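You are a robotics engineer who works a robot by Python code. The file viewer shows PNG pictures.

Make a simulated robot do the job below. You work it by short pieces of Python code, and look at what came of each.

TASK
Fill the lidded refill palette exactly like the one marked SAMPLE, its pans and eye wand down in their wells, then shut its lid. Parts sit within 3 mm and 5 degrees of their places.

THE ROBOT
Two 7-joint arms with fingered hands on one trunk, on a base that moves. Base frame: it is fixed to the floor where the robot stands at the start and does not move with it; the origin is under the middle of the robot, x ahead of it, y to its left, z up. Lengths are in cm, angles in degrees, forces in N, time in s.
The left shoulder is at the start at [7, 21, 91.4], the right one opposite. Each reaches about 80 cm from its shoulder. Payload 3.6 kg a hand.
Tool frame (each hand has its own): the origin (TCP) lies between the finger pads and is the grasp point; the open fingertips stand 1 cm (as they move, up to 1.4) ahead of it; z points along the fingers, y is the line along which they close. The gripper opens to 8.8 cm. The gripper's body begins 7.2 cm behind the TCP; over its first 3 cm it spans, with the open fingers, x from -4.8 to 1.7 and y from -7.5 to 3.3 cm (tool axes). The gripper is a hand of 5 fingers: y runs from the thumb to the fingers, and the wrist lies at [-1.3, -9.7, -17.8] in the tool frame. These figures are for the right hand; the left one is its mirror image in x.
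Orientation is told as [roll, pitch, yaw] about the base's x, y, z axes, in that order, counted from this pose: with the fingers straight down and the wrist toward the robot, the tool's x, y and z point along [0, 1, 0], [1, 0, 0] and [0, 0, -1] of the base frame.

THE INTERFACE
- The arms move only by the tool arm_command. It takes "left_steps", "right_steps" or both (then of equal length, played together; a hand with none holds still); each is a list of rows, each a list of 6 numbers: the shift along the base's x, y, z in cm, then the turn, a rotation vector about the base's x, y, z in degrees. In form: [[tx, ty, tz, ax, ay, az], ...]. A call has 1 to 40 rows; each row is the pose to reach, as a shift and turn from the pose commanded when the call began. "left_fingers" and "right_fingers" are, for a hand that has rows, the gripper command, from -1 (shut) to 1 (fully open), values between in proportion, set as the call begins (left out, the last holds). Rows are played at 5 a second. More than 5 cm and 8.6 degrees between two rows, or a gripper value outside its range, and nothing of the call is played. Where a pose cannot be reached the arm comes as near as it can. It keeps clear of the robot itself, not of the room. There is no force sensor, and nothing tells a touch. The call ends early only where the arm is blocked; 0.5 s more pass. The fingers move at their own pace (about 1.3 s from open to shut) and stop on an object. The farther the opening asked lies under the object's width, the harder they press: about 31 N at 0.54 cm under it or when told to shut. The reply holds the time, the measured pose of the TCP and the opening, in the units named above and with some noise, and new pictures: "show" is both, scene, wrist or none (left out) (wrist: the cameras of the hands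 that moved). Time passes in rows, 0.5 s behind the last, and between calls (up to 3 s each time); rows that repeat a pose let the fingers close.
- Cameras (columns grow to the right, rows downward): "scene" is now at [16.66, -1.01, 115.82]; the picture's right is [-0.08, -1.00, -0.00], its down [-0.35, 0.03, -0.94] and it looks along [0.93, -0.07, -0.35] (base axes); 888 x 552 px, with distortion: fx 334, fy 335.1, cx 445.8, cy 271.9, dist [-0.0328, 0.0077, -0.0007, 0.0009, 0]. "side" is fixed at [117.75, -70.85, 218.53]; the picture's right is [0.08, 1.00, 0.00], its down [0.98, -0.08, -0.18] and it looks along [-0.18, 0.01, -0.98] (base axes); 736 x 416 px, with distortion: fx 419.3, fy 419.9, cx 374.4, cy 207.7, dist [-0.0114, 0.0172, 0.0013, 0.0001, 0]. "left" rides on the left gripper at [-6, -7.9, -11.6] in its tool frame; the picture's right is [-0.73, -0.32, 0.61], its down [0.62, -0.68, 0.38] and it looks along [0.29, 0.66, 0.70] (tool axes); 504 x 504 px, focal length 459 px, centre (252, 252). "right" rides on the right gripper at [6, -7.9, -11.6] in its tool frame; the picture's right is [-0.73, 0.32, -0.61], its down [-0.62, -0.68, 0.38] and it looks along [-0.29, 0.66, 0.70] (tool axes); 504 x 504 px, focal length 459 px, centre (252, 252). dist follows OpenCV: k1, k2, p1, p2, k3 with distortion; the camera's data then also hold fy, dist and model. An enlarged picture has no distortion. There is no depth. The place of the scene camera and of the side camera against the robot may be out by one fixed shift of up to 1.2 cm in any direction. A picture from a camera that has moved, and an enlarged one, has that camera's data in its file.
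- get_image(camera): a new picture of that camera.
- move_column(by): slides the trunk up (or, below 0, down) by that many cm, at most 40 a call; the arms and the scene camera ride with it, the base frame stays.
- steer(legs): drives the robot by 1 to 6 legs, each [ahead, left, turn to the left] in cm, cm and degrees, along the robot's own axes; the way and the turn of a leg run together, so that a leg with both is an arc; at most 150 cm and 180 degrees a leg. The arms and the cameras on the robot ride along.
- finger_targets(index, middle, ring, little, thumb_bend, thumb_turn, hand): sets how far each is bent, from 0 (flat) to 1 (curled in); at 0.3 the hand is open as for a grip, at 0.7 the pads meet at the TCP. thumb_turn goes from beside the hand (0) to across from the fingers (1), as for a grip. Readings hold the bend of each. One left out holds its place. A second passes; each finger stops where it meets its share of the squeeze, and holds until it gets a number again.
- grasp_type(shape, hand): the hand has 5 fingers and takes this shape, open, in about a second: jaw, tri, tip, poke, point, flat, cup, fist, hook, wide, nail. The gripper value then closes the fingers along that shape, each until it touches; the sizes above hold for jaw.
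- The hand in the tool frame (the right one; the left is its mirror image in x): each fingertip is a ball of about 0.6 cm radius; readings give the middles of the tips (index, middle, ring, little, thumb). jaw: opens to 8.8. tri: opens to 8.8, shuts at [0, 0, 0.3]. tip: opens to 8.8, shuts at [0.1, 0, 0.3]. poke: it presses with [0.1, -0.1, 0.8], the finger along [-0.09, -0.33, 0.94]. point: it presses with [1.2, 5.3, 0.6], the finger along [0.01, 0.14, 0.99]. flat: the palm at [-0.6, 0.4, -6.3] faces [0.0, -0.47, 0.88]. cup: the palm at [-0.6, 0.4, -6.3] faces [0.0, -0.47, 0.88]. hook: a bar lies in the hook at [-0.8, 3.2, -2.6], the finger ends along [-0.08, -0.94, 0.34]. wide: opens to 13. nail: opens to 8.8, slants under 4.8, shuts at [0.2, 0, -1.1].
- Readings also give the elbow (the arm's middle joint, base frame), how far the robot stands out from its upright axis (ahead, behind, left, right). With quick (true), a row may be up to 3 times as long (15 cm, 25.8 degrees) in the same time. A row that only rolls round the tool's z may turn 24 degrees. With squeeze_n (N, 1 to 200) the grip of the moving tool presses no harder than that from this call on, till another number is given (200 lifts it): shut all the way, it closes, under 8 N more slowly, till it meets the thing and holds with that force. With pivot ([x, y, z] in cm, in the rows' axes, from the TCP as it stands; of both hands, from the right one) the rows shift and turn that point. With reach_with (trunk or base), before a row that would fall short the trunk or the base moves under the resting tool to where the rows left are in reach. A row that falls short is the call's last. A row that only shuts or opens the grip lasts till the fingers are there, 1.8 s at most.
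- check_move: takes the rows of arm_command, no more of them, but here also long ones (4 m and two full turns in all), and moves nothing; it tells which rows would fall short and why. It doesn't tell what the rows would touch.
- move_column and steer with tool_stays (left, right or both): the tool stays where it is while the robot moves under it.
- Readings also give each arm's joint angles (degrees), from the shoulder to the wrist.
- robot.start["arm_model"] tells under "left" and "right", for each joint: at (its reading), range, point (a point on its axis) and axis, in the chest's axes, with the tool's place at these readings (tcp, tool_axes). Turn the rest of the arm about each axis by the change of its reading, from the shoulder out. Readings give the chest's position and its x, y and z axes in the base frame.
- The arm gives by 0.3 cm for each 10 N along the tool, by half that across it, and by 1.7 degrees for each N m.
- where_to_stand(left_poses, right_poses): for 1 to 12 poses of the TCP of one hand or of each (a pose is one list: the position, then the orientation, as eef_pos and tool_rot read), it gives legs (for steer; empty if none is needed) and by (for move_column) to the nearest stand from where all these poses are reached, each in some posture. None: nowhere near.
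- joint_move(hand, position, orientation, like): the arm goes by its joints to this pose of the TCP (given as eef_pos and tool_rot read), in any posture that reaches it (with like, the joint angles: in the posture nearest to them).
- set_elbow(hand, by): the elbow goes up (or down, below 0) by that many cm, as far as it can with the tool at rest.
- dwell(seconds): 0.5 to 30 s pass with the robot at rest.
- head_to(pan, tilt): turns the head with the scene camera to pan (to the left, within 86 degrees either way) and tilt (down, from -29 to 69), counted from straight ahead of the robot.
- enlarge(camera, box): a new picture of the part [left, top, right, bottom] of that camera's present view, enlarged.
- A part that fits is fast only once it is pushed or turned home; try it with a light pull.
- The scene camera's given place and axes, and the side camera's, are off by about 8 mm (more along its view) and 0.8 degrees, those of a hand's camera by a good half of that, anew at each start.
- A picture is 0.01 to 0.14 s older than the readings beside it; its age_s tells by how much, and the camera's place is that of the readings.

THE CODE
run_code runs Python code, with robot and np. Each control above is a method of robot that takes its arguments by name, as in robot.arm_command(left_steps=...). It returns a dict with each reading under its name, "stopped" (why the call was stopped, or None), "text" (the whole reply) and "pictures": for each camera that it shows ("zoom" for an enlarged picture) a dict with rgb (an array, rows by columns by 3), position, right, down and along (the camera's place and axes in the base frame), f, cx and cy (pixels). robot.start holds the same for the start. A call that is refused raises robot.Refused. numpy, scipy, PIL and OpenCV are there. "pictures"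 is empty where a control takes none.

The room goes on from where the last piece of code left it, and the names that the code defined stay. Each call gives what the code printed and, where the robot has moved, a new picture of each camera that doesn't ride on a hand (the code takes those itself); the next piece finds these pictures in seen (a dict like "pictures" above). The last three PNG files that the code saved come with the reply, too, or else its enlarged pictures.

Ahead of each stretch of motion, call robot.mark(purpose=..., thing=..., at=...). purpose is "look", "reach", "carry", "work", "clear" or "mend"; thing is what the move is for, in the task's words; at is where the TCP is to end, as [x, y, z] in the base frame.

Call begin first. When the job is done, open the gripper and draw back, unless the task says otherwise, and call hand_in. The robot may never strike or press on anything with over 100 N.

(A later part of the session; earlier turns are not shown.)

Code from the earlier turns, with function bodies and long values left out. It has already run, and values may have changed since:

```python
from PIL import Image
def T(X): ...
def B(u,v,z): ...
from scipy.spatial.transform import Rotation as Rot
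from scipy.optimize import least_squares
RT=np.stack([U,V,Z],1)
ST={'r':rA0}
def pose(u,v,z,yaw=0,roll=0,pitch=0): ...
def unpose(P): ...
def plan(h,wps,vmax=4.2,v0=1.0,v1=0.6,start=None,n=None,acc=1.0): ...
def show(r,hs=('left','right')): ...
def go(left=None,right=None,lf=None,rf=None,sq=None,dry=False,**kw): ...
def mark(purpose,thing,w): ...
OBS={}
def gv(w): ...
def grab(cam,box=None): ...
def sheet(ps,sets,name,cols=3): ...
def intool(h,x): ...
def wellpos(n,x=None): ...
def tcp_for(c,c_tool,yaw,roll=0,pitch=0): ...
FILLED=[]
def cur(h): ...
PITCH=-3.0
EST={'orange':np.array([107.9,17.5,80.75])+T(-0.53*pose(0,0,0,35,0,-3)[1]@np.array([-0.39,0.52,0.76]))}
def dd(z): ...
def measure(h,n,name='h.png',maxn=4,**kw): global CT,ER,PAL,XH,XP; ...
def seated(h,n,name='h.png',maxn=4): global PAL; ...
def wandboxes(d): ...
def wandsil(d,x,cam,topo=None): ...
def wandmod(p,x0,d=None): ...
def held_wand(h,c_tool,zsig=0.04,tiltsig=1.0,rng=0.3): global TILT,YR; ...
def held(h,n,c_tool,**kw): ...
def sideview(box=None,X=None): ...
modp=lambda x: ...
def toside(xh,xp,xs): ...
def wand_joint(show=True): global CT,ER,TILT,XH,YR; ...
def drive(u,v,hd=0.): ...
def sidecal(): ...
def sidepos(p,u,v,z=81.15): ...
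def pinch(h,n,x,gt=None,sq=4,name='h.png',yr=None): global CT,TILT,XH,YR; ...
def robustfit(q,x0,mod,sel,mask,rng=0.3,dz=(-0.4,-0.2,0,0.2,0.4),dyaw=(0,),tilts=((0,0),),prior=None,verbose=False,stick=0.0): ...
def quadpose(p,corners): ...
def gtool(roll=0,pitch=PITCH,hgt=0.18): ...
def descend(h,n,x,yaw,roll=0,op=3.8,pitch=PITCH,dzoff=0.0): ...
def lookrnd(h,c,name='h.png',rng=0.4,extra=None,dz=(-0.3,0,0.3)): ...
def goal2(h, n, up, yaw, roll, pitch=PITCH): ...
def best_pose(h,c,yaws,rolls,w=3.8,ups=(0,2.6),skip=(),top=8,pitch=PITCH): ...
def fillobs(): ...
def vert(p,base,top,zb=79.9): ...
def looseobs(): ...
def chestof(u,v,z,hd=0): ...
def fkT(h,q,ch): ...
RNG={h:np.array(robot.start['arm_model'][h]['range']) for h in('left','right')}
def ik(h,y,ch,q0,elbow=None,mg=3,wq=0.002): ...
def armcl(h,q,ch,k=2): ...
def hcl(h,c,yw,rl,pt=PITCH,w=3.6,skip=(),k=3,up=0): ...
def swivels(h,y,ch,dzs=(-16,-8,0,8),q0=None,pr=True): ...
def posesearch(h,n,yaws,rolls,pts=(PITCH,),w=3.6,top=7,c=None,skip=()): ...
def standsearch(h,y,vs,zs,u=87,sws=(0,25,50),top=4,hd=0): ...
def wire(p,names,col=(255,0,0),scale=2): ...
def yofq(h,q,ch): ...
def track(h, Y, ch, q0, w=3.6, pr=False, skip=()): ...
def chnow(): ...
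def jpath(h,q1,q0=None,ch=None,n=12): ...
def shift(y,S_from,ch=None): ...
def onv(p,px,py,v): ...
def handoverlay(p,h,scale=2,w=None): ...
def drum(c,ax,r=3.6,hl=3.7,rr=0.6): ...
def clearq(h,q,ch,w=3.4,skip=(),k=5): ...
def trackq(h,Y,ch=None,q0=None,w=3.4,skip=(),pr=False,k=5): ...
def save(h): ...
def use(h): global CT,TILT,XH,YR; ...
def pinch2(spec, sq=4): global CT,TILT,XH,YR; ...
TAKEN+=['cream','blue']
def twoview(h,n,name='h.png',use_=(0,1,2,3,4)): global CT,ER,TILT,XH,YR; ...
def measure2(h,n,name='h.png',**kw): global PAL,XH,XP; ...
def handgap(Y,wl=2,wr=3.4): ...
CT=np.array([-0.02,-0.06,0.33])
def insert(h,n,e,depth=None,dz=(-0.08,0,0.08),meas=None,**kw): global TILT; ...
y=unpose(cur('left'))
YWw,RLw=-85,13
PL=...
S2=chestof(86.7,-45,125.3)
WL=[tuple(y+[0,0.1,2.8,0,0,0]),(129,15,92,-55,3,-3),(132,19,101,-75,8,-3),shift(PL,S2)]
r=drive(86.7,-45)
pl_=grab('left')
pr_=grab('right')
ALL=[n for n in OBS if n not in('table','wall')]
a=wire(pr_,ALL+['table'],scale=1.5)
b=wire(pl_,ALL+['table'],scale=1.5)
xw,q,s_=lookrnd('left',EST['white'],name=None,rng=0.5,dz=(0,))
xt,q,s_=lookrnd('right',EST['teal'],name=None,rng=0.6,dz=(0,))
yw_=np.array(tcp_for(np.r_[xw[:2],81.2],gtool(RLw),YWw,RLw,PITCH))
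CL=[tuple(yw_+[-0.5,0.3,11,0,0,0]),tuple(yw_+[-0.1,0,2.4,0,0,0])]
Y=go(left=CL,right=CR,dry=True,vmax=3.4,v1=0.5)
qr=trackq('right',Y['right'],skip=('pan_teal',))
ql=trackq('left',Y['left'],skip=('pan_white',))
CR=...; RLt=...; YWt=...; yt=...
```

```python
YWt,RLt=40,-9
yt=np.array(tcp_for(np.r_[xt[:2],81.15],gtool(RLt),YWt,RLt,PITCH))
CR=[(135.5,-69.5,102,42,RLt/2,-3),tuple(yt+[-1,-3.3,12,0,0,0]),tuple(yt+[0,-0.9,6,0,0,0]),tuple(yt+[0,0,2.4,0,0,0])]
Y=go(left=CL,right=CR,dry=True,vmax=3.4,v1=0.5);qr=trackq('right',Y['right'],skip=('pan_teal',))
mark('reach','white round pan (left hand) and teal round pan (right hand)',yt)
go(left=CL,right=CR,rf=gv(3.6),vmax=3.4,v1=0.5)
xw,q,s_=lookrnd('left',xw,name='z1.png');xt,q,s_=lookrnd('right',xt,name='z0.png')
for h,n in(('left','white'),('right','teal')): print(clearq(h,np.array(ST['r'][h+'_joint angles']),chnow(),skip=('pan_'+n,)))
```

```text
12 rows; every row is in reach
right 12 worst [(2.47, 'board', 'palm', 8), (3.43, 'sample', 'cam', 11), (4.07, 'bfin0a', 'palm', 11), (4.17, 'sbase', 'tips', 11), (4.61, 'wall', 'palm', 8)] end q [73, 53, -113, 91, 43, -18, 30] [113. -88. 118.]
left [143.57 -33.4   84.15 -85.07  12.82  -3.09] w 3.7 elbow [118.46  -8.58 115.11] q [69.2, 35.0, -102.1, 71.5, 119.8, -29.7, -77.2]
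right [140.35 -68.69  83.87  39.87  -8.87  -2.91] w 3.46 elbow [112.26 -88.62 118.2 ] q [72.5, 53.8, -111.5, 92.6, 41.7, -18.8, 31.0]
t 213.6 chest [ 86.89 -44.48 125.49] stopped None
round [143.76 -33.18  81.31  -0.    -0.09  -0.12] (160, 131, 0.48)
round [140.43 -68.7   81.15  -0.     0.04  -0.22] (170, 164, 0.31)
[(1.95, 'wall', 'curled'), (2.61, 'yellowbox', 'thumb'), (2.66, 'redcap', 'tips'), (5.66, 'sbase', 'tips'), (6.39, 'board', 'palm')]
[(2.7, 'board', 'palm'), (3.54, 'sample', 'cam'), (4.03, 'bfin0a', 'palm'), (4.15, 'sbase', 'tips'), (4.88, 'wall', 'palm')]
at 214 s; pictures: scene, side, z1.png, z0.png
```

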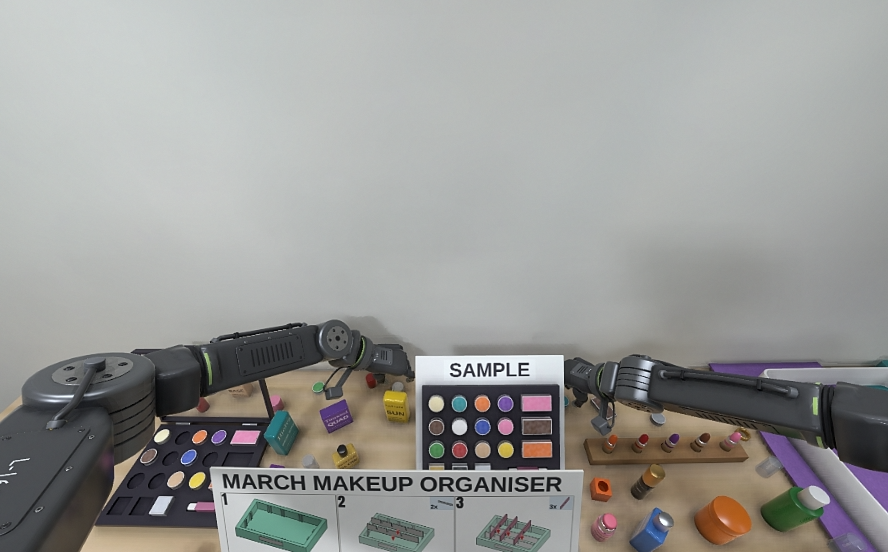

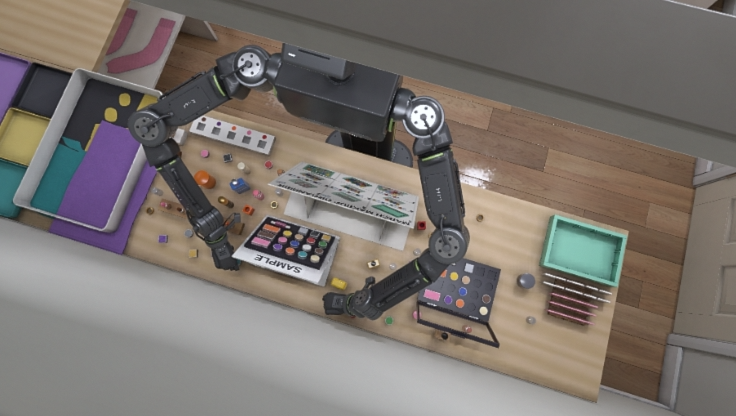

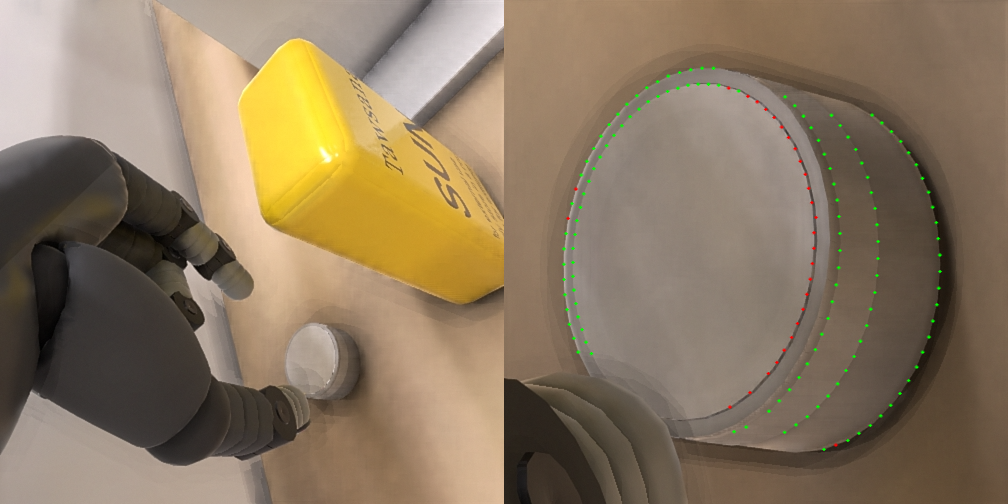

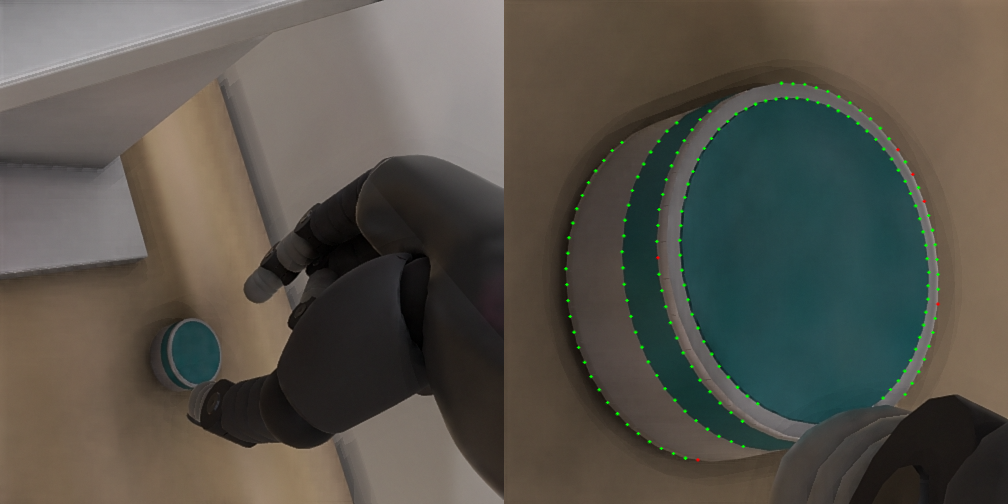

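```python
gtw=gtool(RLw);gtt=gtool(RLt)
yw_=tcp_for(np.r_[xw[:2],81.27],gtw,YWw,RLw,PITCH);yt=tcp_for(xt,gtt,YWt,RLt,PITCH)
mark('reach','white round pan (left hand) and teal round pan (right hand)',yt)
go(left=[yw_],right=[yt],v0=0.9,v1=0.4,acc=0.5)
xw,q,s_=lookrnd('left',xw,name='z1.png',rng=0.25,dz=(-0.15,0,0.15));print(intool('left',xw)[0],gtw)
xt,q,s_=lookrnd('right',xt,name='z0.png',rng=0.25,dz=(-0.15,0,0.15));print(intool('right',xt)[0],gtt)
for h,n in(('left','white'),('right','teal')): print(clearq(h,np.array(ST['r'][h+'_joint angles']),chnow(),skip=('pan_'+n,)))
```

```text
left [143.65 -33.2   81.68 -85.07  13.29  -2.62] w 3.7 elbow [118.56  -9.26 113.75] q [66.0, 32.8, -101.6, 66.6, 122.5, -29.0, -82.7]
right [140.43 -68.65  81.56  39.97  -8.87  -2.97] w 3.46 elbow [112.45 -88.24 116.79] q [67.9, 51.7, -109.3, 88.5, 38.6, -16.9, 32.2]
t 214.9 chest [ 86.81 -44.53 125.44] stopped None
round [143.76 -33.27  81.42   0.    -0.06  -0.44] (169, 141, 0.5)
[0.04 0.07 0.28] [ 0.04 -0.01  0.32]
round [140.5  -68.73  81.26   0.     0.08  -0.26] (181, 172, 0.35)
[-0.06 -0.02  0.31] [-0.03 -0.01  0.32]
[(1.5, 'yellowbox', 'palm'), (2.0, 'wall', 'curled'), (2.18, 'redcap', 'thumb'), (3.69, 'table', 'curled'), (4.03, 'purplebox', 'cam')]
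[(2.48, 'board', 'cam'), (2.71, 'sbase', 'tips'), (2.98, 'sample', 'cam'), (3.59, 'table', 'curled'), (3.94, 'bfin0a', 'palm')]
at 215 s; pictures: scene, side, z1.png, z0.png
```

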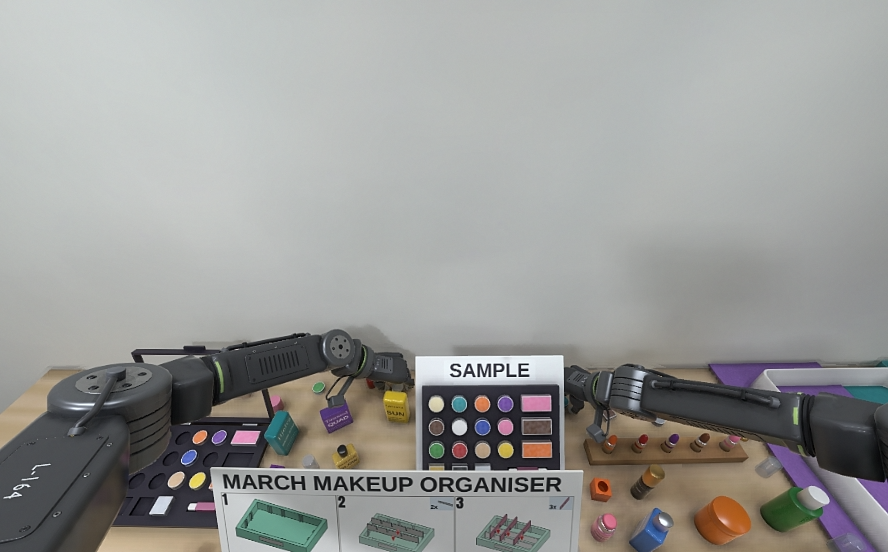

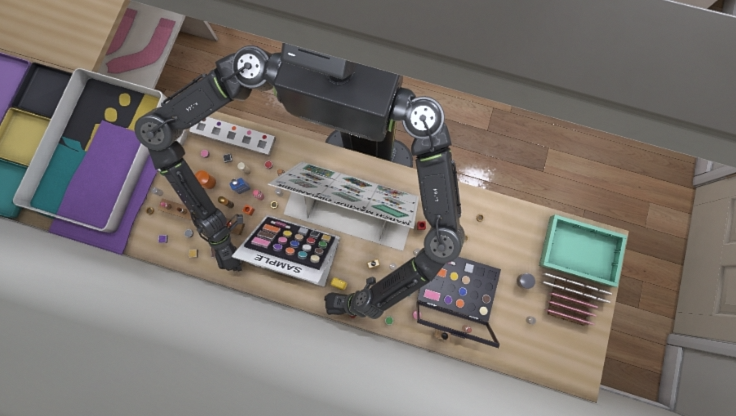

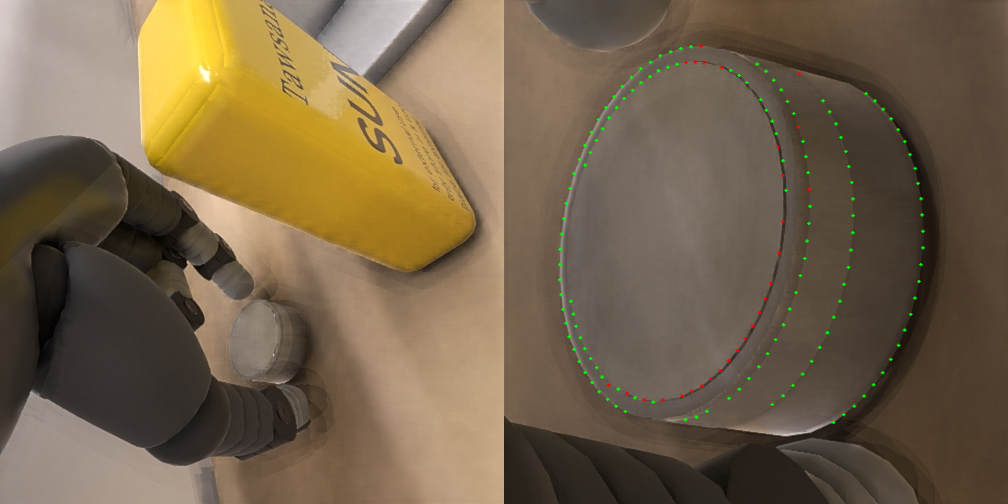

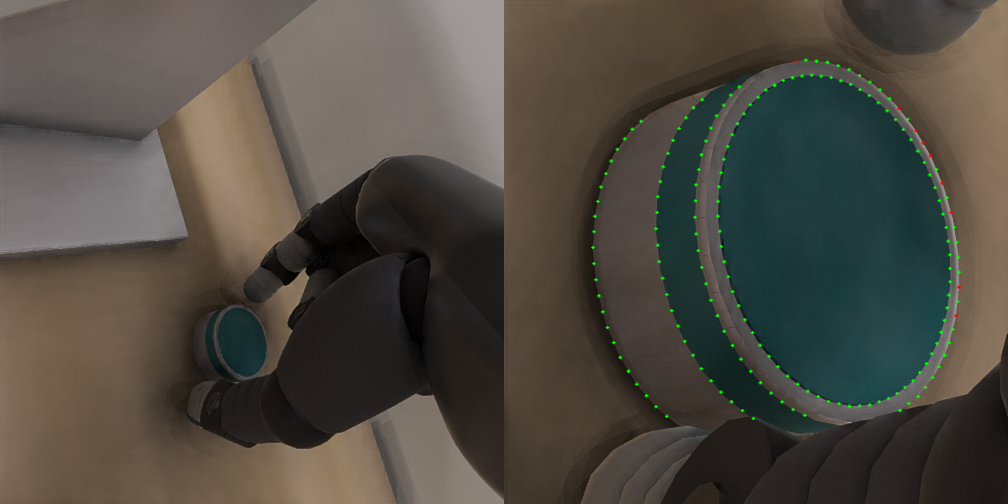

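```python
pl_=grab('left');rr=T(B(*xw[:3])-pl_['position']);rr/=np.linalg.norm(rr);xw2=xw.copy();xw2[:3]+=0.07*rr
pinch2({'left':('white',xw2,gtw),'right':('teal',xt,gtt)})
```

```text
left shift [ 0.   -0.11  0.  ]
right shift [0. 0. 0.]
left [143.72 -33.28  81.51 -85.16  13.24  -2.61] w 2.24 tips [0.05, 1.82, 0.33] [-0.01, -1.69, 0.2]
held [143.86 -33.34  81.33 -85.16   0.31   0.38] (104, 82, 0.4) tool [0.09 0.06 0.21] yaw in hand 0.0
right [140.42 -68.65  81.57  39.98  -8.9   -3.  ] w 1.87 tips [0.05, 1.66, 0.36] [-0.01, -1.68, 0.32]
held [140.58 -68.72  81.33  39.98  -0.08   0.86] (114, 103, 0.38) tool [-0.12  0.06  0.26] yaw in hand 0.0
at 216 s; pictures: scene, side, h.png
```

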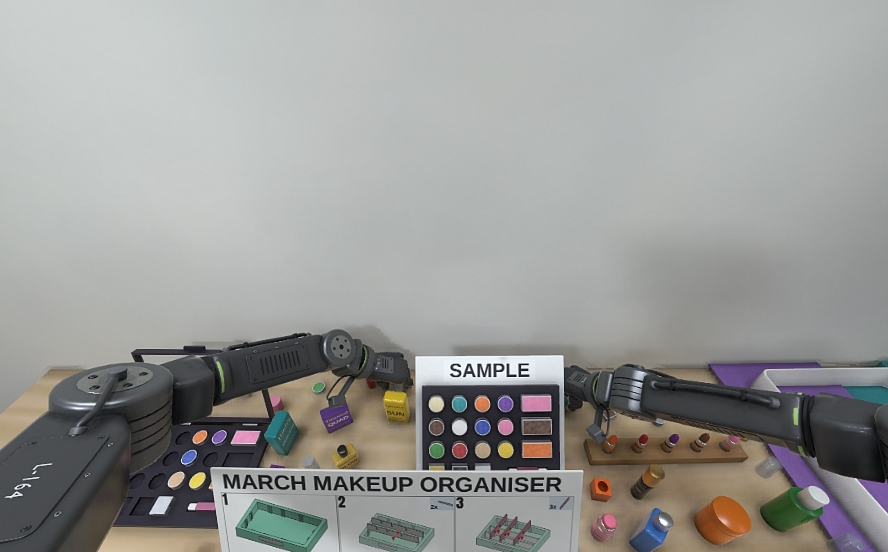

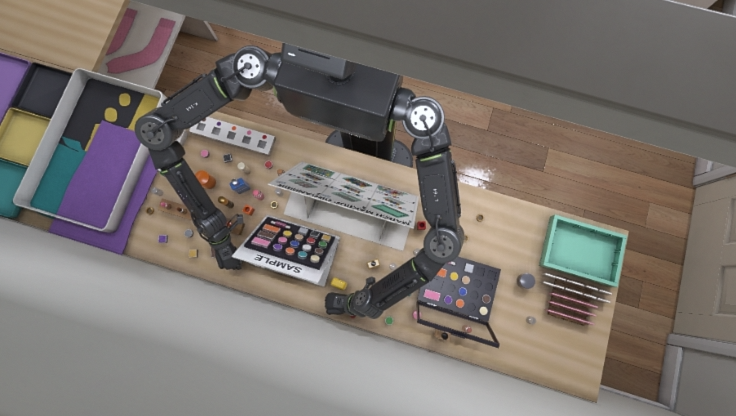

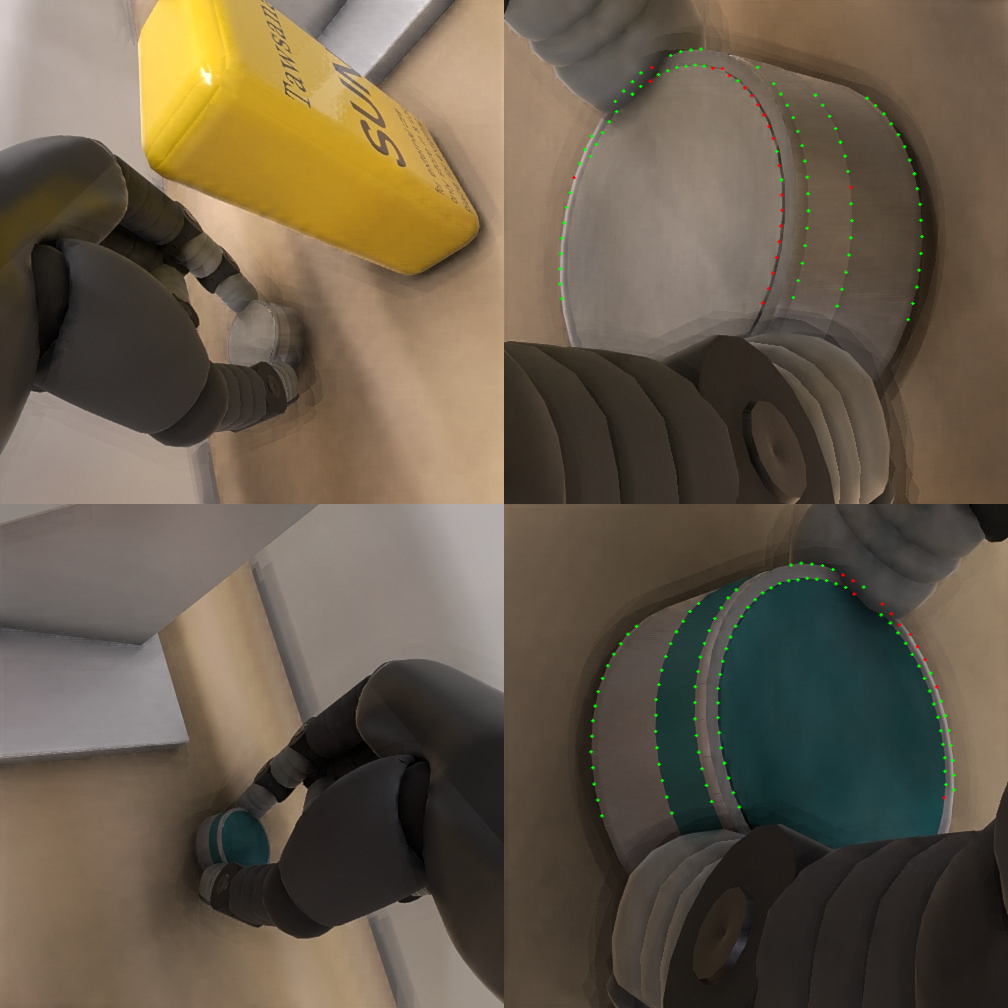

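```python
TAKEN+=['white','teal'];looseobs();ch=chnow()
for dz_ in (2,4,6):
    print(dz_,[clearq(h,np.array(ST['r'][h+'_joint angles']),(ch[0]+[0,0,dz_],ch[1]),2.0,k=2) for h in('left','right')])
ch2=(ch[0]+[0,0,6],ch[1]);S1=chestof(84,6,131.4)
yl_=unpose(cur('left'))+[0,0,6,0,0,0];yr_=unpose(cur('right'))+[0,0,6,0,0,0]
WL=[tuple(yl_+[-0.6,0.3,6,0,0,0]),(137,-27,102,-75,10,-3),shift((124,31,104,-60,3,-3),S1,ch2)]
WR=[tuple(yr_+[-0.6,-2.5,5,0,0,0]),(136,-70,102,38,-9,-3),(133,-62,106,32,-9,-3),shift((130,-4,106,30,-9,-3),S1,ch2)]
ql=trackq('left',plan('left',WL,start=yl_),ch2,w=2);qr=trackq('right',plan('right',WR,start=yr_),ch2,w=2)
for yw in (15,25,35):
    use('right');gr=goal2('right','teal',-0.3,yw,RLt);trackq('right',plan('right',[(gr[0]-1,gr[1]-1,90,yw,RLt,-3),gr],start=np.array((130,-4,106,30,-9,-3.))),S1,qr,w=3.3)
use('left');gl=goal2('left','white',-0.3,-45,RLw);trackq('left',plan('left',[(gl[0]-1,gl[1]+3,90,-45,RLw,-3),gl],start=np.array((124,31,104,-60,3,-3.))),S1,ql,w=3.3)
```

```text
2 [[(1.99, 'wall', 'curled'), (2.32, 'yellowbox', 'thumb')], [(2.79, 'board', 'palm'), (3.36, 'sample', 'cam')]]
4 [[(1.99, 'wall', 'curled'), (3.09, 'yellowbox', 'thumb')], [(2.12, 'board', 'palm'), (3.93, 'bfin0a', 'palm')]]
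6 [[(1.99, 'wall', 'curled'), (3.7, 'yellowbox', 'thumb')], [(1.47, 'board', 'palm'), (3.93, 'bfin0a', 'palm')]]
left 12 worst [(1.77, 'wall', 'curled', 0), (3.42, 'board', 'index', 2), (4.22, 'yellowbox', 'thumb', 0), (5.61, 'redcap', 'tips', 0), (6.71, 'bfin1a', 'index', 0)] end q [101, 84, -122, 126, 93, -33, -27] [100.   7. 131.]
right 12 worst [(1.96, 'board', 'palm', 0), (4.68, 'wall', 'palm', 0), (4.75, 'bfin0a', 'palm', 0), (5.07, 'sample', 'palm', 0), (6.9, 'bfin0b', 'palm', 0)] end q [89, 47, -106, 129, 38, -63, 65] [116. -86. 130.]
right 11 worst [(1.66, 'lidwin', 'tips', 10), (1.79, 'in_blue', 'tips', 10), (1.89, 'card', 'elbow', 10), (1.97, 'in_cream', 'tips', 10), (2.16, 'in_orange', 'tips', 10)] end q [59, 9, -113, 81, 14, -63, 90] [117. -17. 115.]
right 11 worst [(1.5, 'in_blue', 'tips', 10), (1.6, 'in_cream', 'tips', 10), (1.73, 'lidwin', 'curled', 10), (1.77, 'in_orange', 'tips', 10), (2.18, 'card', 'elbow', 10)] end q [60, 12, -113, 83, 12, -56, 83] [117. -19. 115.]
right 11 worst [(1.22, 'in_cream', 'tips', 10), (1.28, 'in_blue', 'tips', 10), (1.36, 'in_orange', 'tips', 10), (1.67, 'lidwin', 'curled', 10), (1.68, 'card', 'fore', 10)] end q [60, 15, -112, 84, 11, -48, 75] [117. -20. 115.]
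left 12 worst [(0.85, 'in_blue', 'tips', 11), (0.9, 'in_brown', 'tips', 11), (1.46, 'in_orange', 'tips', 11), (2.49, 'palette', 'curled', 11), (3.89, 'in_tan', 'index', 11)] end q [53, 28, -106, 96, 3, -47, 61] [113.  39. 113.]
at 216 s; pictures: none, as the robot has not moved
```

```python
ch=chnow();yl_=unpose(cur('left'));yr_=unpose(cur('right'))
for S in ((84,12,125.4),(84,16,125.4),(80,14,125.4)):
    S1=chestof(*S);print(S)
    PLs=(124,33,104,-60,3,-3);PRs=(130,-2,106,30,-9,-3)
    WL=[tuple(yl_+[0,0,4,0,0,0]),tuple(yl_+[-0.8,0.4,12,0,0,0]),(137,-28,102,-75,10,-3),shift(PLs,S1)]
    WR=[tuple(yr_+[0,-0.3,3,0,0,0]),tuple(yr_+[-0.3,-2.2,8,0,0,0]),(138,-72,98,39,-9,-3),(134,-68,105,34,-9,-3),shift(PRs,S1)]
    ql=trackq('left',plan('left',WL),w=2,k=3);qr=trackq('right',plan('right',WR),w=2,k=3)
    use('right');gr=goal2('right','teal',-0.3,22,RLt);trackq('right',plan('right',[(gr[0]-1,gr[1]-1,90,22,RLt,-3),gr],start=np.array(PRs,float)),S1,qr,w=3.3,skip=['in_'+n for n in FILLED])
    use('left');gl=goal2('left','white',-0.3,-45,RLw);trackq('left',plan('left',[(gl[0]-1,gl[1]+3,90,-45,RLw,-3),gl],start=np.array(PLs,float)),S1,ql,w=3.3,k=2)
```

```text
(84, 12, 125.4)
left 13 worst [(1.75, 'wall', 'curled', 0), (2.12, 'yellowbox', 'palm', 0), (2.8, 'redcap', 'thumb', 0)] end q [109, 81, -119, 132, 90, -41, -12] [101.   6. 126.]
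right 13 worst [(2.72, 'board', 'palm', 3), (3.32, 'sample', 'cam', 0), (3.44, 'sbase', 'tips', 0)] end q [102, 56, -108, 133, 51, -60, 57] [113. -89. 129.]
right 11 worst [(1.17, 'card', 'elbow', 10), (1.75, 'lidwin', 'curled', 10), (2.49, 'lipstick', 'curled', 10), (2.49, 'palette', 'curled', 10), (4.05, 'lidL', 'index', 10)] end q [69, 24, -115, 101, 16, -61, 86] [118. -19. 114.]
left 13 worst [(0.85, 'in_blue', 'tips', 12), (0.9, 'in_brown', 'tips', 12)] end q [64, 19, -112, 101, 13, -57, 67] [118.  40. 112.]
(84, 16, 125.4)
left 13 worst [(1.75, 'wall', 'curled', 0), (2.11, 'yellowbox', 'palm', 0), (2.79, 'redcap', 'thumb', 0)] end q [108, 74, -119, 134, 81, -38, 2] [105.   5. 127.]
right 12 worst [(2.72, 'board', 'palm', 3), (3.32, 'sample', 'cam', 0), (3.44, 'sbase', 'tips', 0)] end q [104, 64, -110, 133, 53, -56, 49] [109. -92. 128.]
right 11 worst [(1.63, 'card', 'elbow', 10), (1.75, 'lidwin', 'curled', 10), (2.49, 'lipstick', 'curled', 10), (2.49, 'palette', 'curled', 10), (4.05, 'lidL', 'index', 10)] end q [69, 31, -115, 104, 13, -58, 84] [116. -19. 114.]
left 13 worst [(0.85, 'in_blue', 'tips', 12), (0.9, 'in_brown', 'tips', 12)] end q [65, 11, -113, 96, 15, -58, 68] [118.  40. 112.]
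(80, 14, 125.4)
left 12 worst [(1.75, 'wall', 'curled', 0), (2.15, 'yellowbox', 'palm', 0), (2.81, 'redcap', 'thumb', 0)] end q [108, 71, -119, 125, 92, -37, -10] [106.   5. 128.]
right 13 worst [(2.75, 'board', 'palm', 3), (3.31, 'sample', 'cam', 0), (3.42, 'sbase', 'tips', 0)] end q [103, 56, -109, 124, 55, -55, 49] [112. -90. 129.]
right 11 worst [(1.75, 'lidwin', 'curled', 10), (2.18, 'card', 'fore', 10), (2.49, 'lipstick', 'curled', 10), (2.49, 'palette', 'curled', 10), (4.05, 'lidL', 'index', 10)] end q [70, 26, -113, 94, 19, -54, 80] [114. -18. 115.]
left 13 worst [(0.85, 'in_blue', 'tips', 12), (0.9, 'in_brown', 'tips', 12)] end q [66, 14, -111, 91, 18, -51, 63] [115.  40. 112.]
at 216 s; pictures: none, as the robot has not moved
```

```python
def ikq3(h,y,ch,q0,q3):
    p,R=pose(*y);p=T(p);R=RT.T@R
    def f(q):
        a,Ra,pts,axs=fkT(h,q,ch);return np.r_[a-p,Rot.from_matrix(Ra@R.T).as_rotvec()*20,(q[2]-q3)*0.1]
    s=least_squares(f,np.clip(q0,RNG[h][:,0]+1,RNG[h][:,1]-1),bounds=(RNG[h][:,0],RNG[h][:,1]),x_scale=30,max_nfev=60);return s.x,np.linalg.norm(s.fun[:6])
SK=[n for n in OBS if n not in('card','fin0','cfin0')]
for nm,yw,rl in (('teal',22,-9),('goldsq',0,0),('blacksq',0,0),('pink',45,0)):
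    print(nm);g=tcp_for(wellpos(nm)+[0,0,0.9],gtool(rl),yw,rl,PITCH)
    for u_ in (74,79,84):
        row=[]
        for v_ in (4,10,16,22):
            S1=chestof(u_,v_,125.4);q,er=ikq3('right',g,S1,np.array([69,24,-115,101,16,-61,86.]),-112);row.append((clearq('right',q,S1,skip=SK,k=1)[0][0],int(q[5]),round(er,1)))
        print('  ',u_,row)
```

```text
teal
   74 [(3.19, -47, np.float64(0.0)), (3.69, -46, np.float64(0.0)), (4.77, -43, np.float64(0.0)), (6.48, -38, np.float64(0.0))]
   79 [(1.19, -56, np.float64(0.0)), (1.8, -54, np.float64(0.0)), (2.48, -51, np.float64(0.0)), (3.97, -45, np.float64(0.0))]
   84 [(-0.31, -64, np.float64(0.0)), (-0.01, -62, np.float64(0.0)), (1.05, -58, np.float64(0.0)), (2.18, -52, np.float64(0.0))]
goldsq
   74 [(4.48, -74, np.float64(0.0)), (4.91, -74, np.float64(0.0)), (6.44, -71, np.float64(0.0)), (8.83, -67, np.float64(0.0))]
   79 [(0.3, -80, np.float64(0.3)), (0.65, -80, np.float64(0.3)), (2.39, -79, np.float64(0.0)), (5.05, -74, np.float64(0.0))]
   84 [(3.62, -80, np.float64(0.9)), (2.2, -80, np.float64(1.3)), (-1.3, -80, np.float64(1.4)), (1.33, -80, np.float64(0.2))]
blacksq
   74 [(3.61, -74, np.float64(0.0)), (4.26, -73, np.float64(0.0)), (5.72, -69, np.float64(0.0)), (8.02, -63, np.float64(0.0))]
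   79 [(0.29, -80, np.float64(0.3)), (1.57, -80, np.float64(0.0)), (3.01, -76, np.float64(0.0)), (5.43, -70, np.float64(0.0))]
   84 [(2.41, -80, np.float64(1.2)), (-1.24, -80, np.float64(1.5)), (0.29, -80, np.float64(0.7)), (3.1, -76, np.float64(0.0))]
pink
   74 [(-3.16, -22, np.float64(0.0)), (-2.36, -18, np.float64(0.0)), (-0.99, -15, np.float64(0.0)), (0.69, -13, np.float64(0.0))]
   79 [(-3.08, -29, np.float64(0.0)), (-3.19, -24, np.float64(0.0)), (-2.34, -18, np.float64(0.0)), (-0.6, -13, np.float64(0.0))]
   84 [(-1.6, -35, np.float64(0.0)), (-2.84, -29, np.float64(0.0)), (-3.14, -22, np.float64(0.0)), (-1.66, -15, np.float64(0.0))]
at 216 s; pictures: none, as the robot has not moved
```

```python
S1=chestof(73,13,125.4)
PLs=(123,32,104,-60,3,-3);PRs=(124,-4,106,28,-9,-3)
WL=[tuple(yl_+[0,0,4,0,0,0]),tuple(yl_+[-0.8,0.4,12,0,0,0]),(139,-29,101,-75,10,-3),shift(PLs,S1)]
WR=[tuple(yr_+[0,-0.3,3,0,0,0]),tuple(yr_+[-0.3,-2.2,8,0,0,0]),(139,-72,98,38,-9,-3),(138,-69,104.5,32,-9,-3),shift(PRs,S1)]
print(WL[-1],WR[-1])
Y=go(left=WL,right=WR,dry=True,v0=0.7,acc=0.8)
ql=trackq('left',Y['left'],w=2,k=3);qr=trackq('right',Y['right'],w=2,k=3)
def drivecheck(S,qs,n=12,w=2):
    c0,A=chnow()
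    for h,q in qs.items(): print(h,'while driving',sorted(sum([clearq(h,q,(c0+(S[0]-c0)*t,A),w,k=2) for t in np.linspace(0,1,n)],[]))[:3])
drivecheck(S1,{'left':ql,'right':qr})
use('right');gr=goal2('right','teal',-0.3,22,RLt);trackq('right',plan('right',[(gr[0]-1,gr[1]-1,90,22,RLt,-3),gr],start=np.array(PRs,float)),S1,qr,w=3.3,skip=['in_'+n for n in FILLED])
use('left');gl=goal2('left','white',-0.3,-45,RLw);trackq('left',plan('left',[(gl[0]-1,gl[1]+3,90,-45,RLw,-3),gl],start=np.array(PLs,float)),S1,ql,w=3.3,k=2)
```

```text
(np.float64(136.54571036164606), np.float64(-25.533371338999807), np.float64(104.03999999999999), np.float64(-60.0), np.float64(3.0), np.float64(-3.0)) (np.float64(137.54571036164606), np.float64(-61.53337133899981), np.float64(106.03999999999999), np.float64(28.0), np.float64(-9.0), np.float64(-3.0))
13 rows; every row is in reach
left 13 worst [(1.75, 'wall', 'curled', 0), (2.0, 'yellowbox', 'palm', 0), (2.74, 'redcap', 'thumb', 0)] end q [107, 62, -118, 111, 103, -35, -20] [110.   2. 129.]
right 13 worst [(2.83, 'board', 'cam', 0), (3.26, 'sample', 'cam', 0), (3.3, 'sbase', 'tips', 0)] end q [103, 56, -110, 122, 55, -54, 49] [112. -90. 129.]
left while driving [(7.68, 'wall', 'palm'), (8.33, 'lidT', 'tips'), (8.37, 'lidR', 'tips')]
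right while driving [(6.05, 'board', 'tips'), (6.12, 'board', 'tips'), (6.41, 'board', 'tips')]
right 11 worst [(1.75, 'lidwin', 'curled', 10), (2.49, 'lipstick', 'curled', 10), (2.49, 'palette', 'curled', 10), (4.05, 'lidL', 'index', 10), (4.36, 'table', 'curled', 10)] end q [71, 18, -112, 76, 29, -44, 71] [108. -15. 115.]
left 13 worst [(0.85, 'in_blue', 'tips', 12), (0.9, 'in_brown', 'tips', 12)] end q [69, 11, -111, 76, 28, -39, 55] [108.  37. 114.]
at 216 s; pictures: scene, side
```

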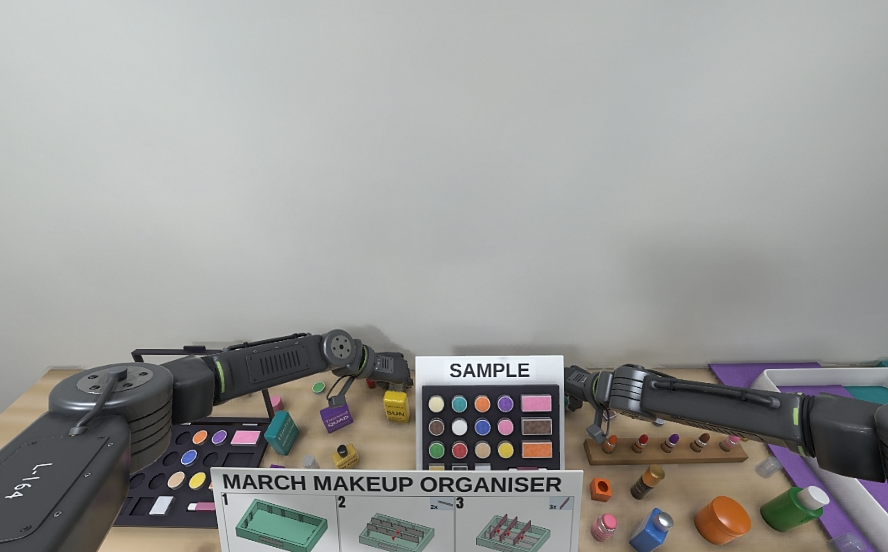

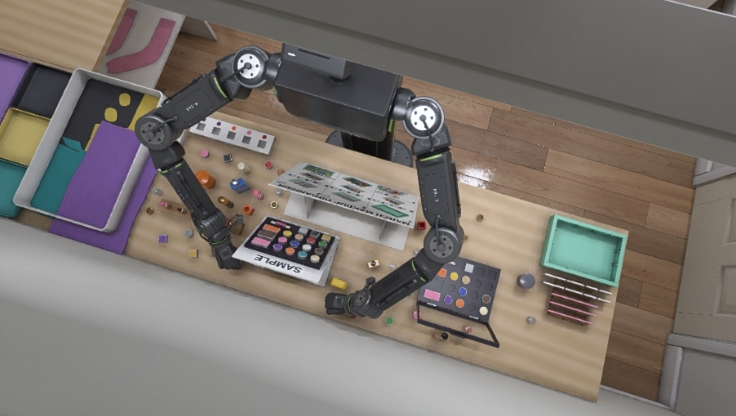

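```python
mark('carry','teal round pan (right hand) and white round pan (left hand)',wellpos('teal')+[0,0,2])
r=go(left=WL,right=WR,v0=0.7,acc=0.8)
if min(r['left_width'],r['right_width'])>1.6:
    r=drive(73,13);show(r)
sheet([grab('left'),grab('right')],[[],[]],'h.png')
use('right');gr=goal2('right','teal',0.9,22,RLt)
WRp=[(gr[0]-2,gr[1]-2,93,23,RLt,-3),(gr[0]-0.3,gr[1]-0.1,gr[2]+2,22,RLt,-3),gr]
Y=go(right=WRp,dry=True);trackq('right',Y['right'],w=2.0)
```

```text
left [136.51 -25.53 104.16 -59.8    2.75  -3.17] w 2.23 elbow [109.92   2.54 129.52] q [108.0, 62.3, -120.4, 111.4, 103.3, -34.3, -20.5]
right [137.62 -61.64 105.9   28.37  -8.96  -3.05] w 1.64 elbow [112.12 -89.7  129.31] q [104.3, 56.0, -111.8, 122.6, 54.5, -53.2, 49.6]
t 220.4 chest [ 86.69 -44.48 125.67] stopped None
leg [-13.66, 57.43, 0.43] base [73.35 12.82  0.  ] -0.29 t 224.0 None
left [123.4   31.86 104.06 -59.86   2.87  -3.07] w 2.14 elbow [ 96.81  59.94 129.48] q [107.9, 62.2, -120.4, 111.4, 103.3, -34.2, -20.5]
right [124.47  -4.18 105.76  28.49  -8.86  -2.96] w 1.56 elbow [ 99.35 -32.03 129.33] q [104.2, 55.9, -111.8, 122.4, 54.6, -53.1, 49.5]
t 224.0 chest [ 73.6   12.82 125.79] stopped None
11 rows; every row is in reach
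right 11 worst [(2.02, 'in_cream', 'tips', 10), (2.07, 'lidwin', 'curled', 10), (2.09, 'in_orange', 'tips', 10), (2.37, 'in_blue', 'tips', 10), (2.52, 'lipstick', 'curled', 10)] end q [73, 19, -113, 78, 29, -45, 72] [109. -15. 116.]
at 224 s; pictures: scene, side, h.png
```

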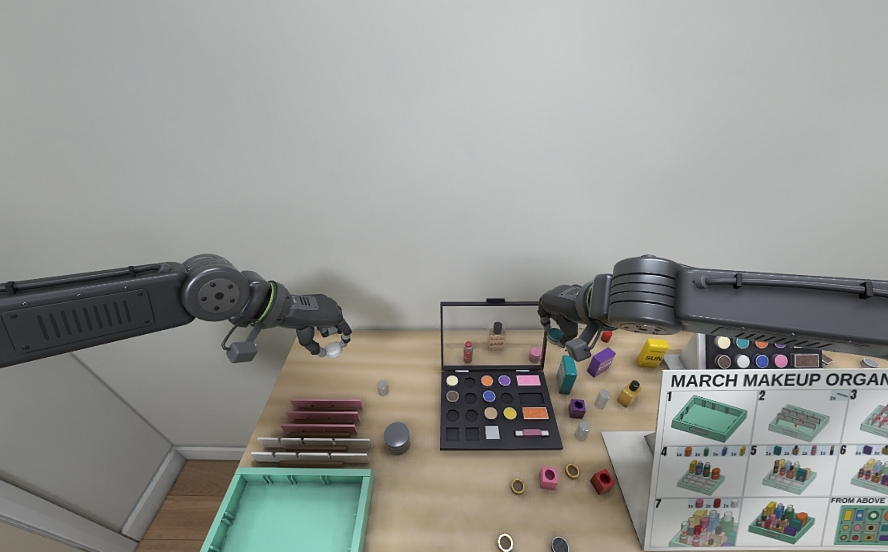

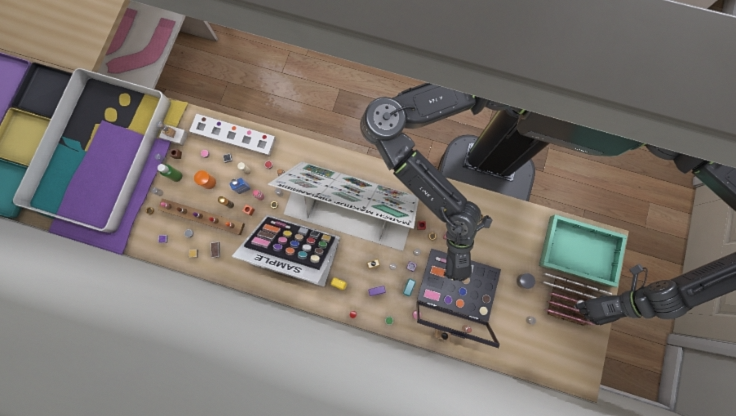

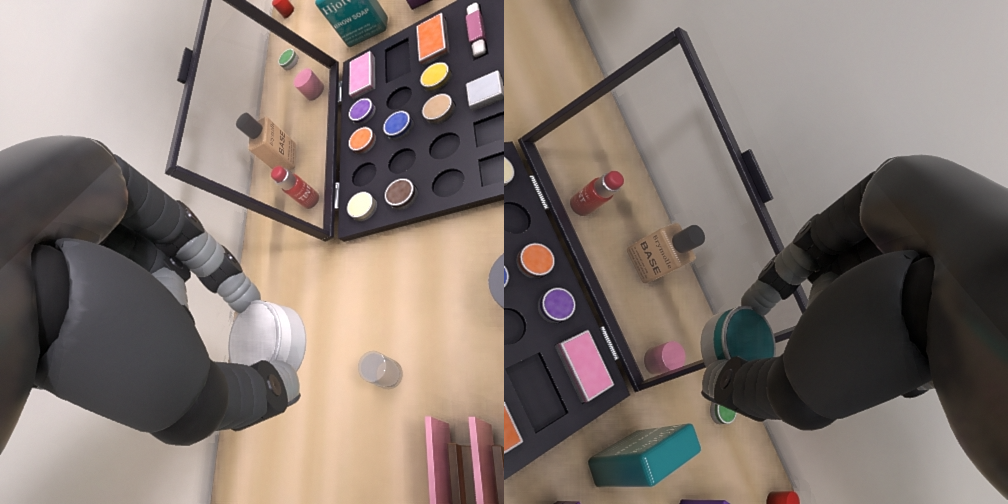

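```python
print(ST['r']['right_fingertips'],ST['r']['right_bend']);print(CT)
XH,t,q2,s2_=held('right','teal',CT,dz=(-0.1,0,0.1,0.2));sheet([q2],[s2_],'h.png')
```

```text
[[0.05, 1.66, 0.36], [-0.75, -0.34, -4.44], [-2.13, -0.52, -5.09], [-3.12, -0.58, -5.68], [-0.03, -1.68, 0.23]] [0.59, 0.97, 0.99, 1.0, 0.64, 1.0]
[-0.12  0.06  0.26]
held [124.66  -4.38 105.48  28.49  -0.03  -0.93] (109, 96, 0.31) tool [-0.22  0.05  0.32] yaw in hand 0.0
at 224 s; pictures: h.png
```

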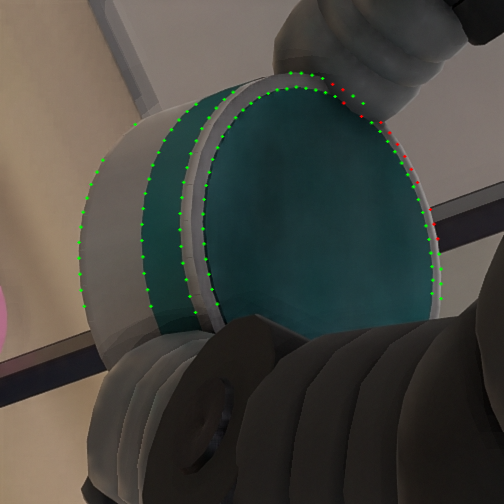

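```python
CT=t[0].copy();gr=goal2('right','teal',0.9,22,RLt)
WRp=[(gr[0]-2,gr[1]-2,93,23,RLt,-3),(gr[0]-0.3,gr[1]-0.1,gr[2]+2,22,RLt,-3),gr]
mark('carry','teal round pan',gr)
go(right=WRp)
e=measure('right','teal',dz=(-0.1,0,0.1),name='z0.png');e2=twoview('right','teal')
print(clearq('right',np.array(ST['r']['right_joint angles']),chnow(),2.0))
```

```text
right [131.76   8.83  83.65  22.24  -9.1   -3.02] w 1.68 elbow [108.38 -15.63 115.91] q [73.0, 18.9, -112.0, 79.4, 28.7, -46.2, 72.2]
t 226.6 chest [ 73.64  13.02 125.57] stopped None
held [131.91   8.6   83.4   22.24   0.69  -0.94] (114, 101, 0.32) tool [-0.22  0.04  0.3 ] yaw in hand 0.0
palette [126.31   6.46  80.91   0.35   0.11   0.04] (173, 156, 0.22)
foot minus well [-0.222, 0.182, 1.192] turn [ 0.88 -0.65  0.  ]
other cam palette [126.13   6.32  81.04   0.22  -0.16  -0.14] (252, 247, 0.18)
-0.2 [131.9    8.61  83.41  22.24   0.48  -0.69] [54.5 24.4]
-0.1 [131.99   8.58  83.32  22.24   0.6   -1.31] [49.2 84.4]
0 [131.99   8.58  83.32  22.24   0.6   -1.32] [48.7 85.6]
0.1 [131.99   8.58  83.32  22.24   0.6   -1.31] [49.2 85.4]
0.2 [131.99   8.58  83.32  22.24   0.6   -1.32] [48.7 85.7]
0.3 [131.99   8.58  83.32  22.24   0.6   -1.32] [48.7 85.6]
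two views: tool [-0.26  0.1   0.38] foot minus well [-0.132, 0.162, 1.116] turn [ 0.93 -1.03  0.  ]
[(1.75, 'in_cream', 'tips'), (2.51, 'lidwin', 'curled'), (2.7, 'in_blue', 'tips'), (2.73, 'in_orange', 'tips'), (2.8, 'in_brown', 'tips')]
at 227 s; pictures: scene, side, z0.png, h.png
```

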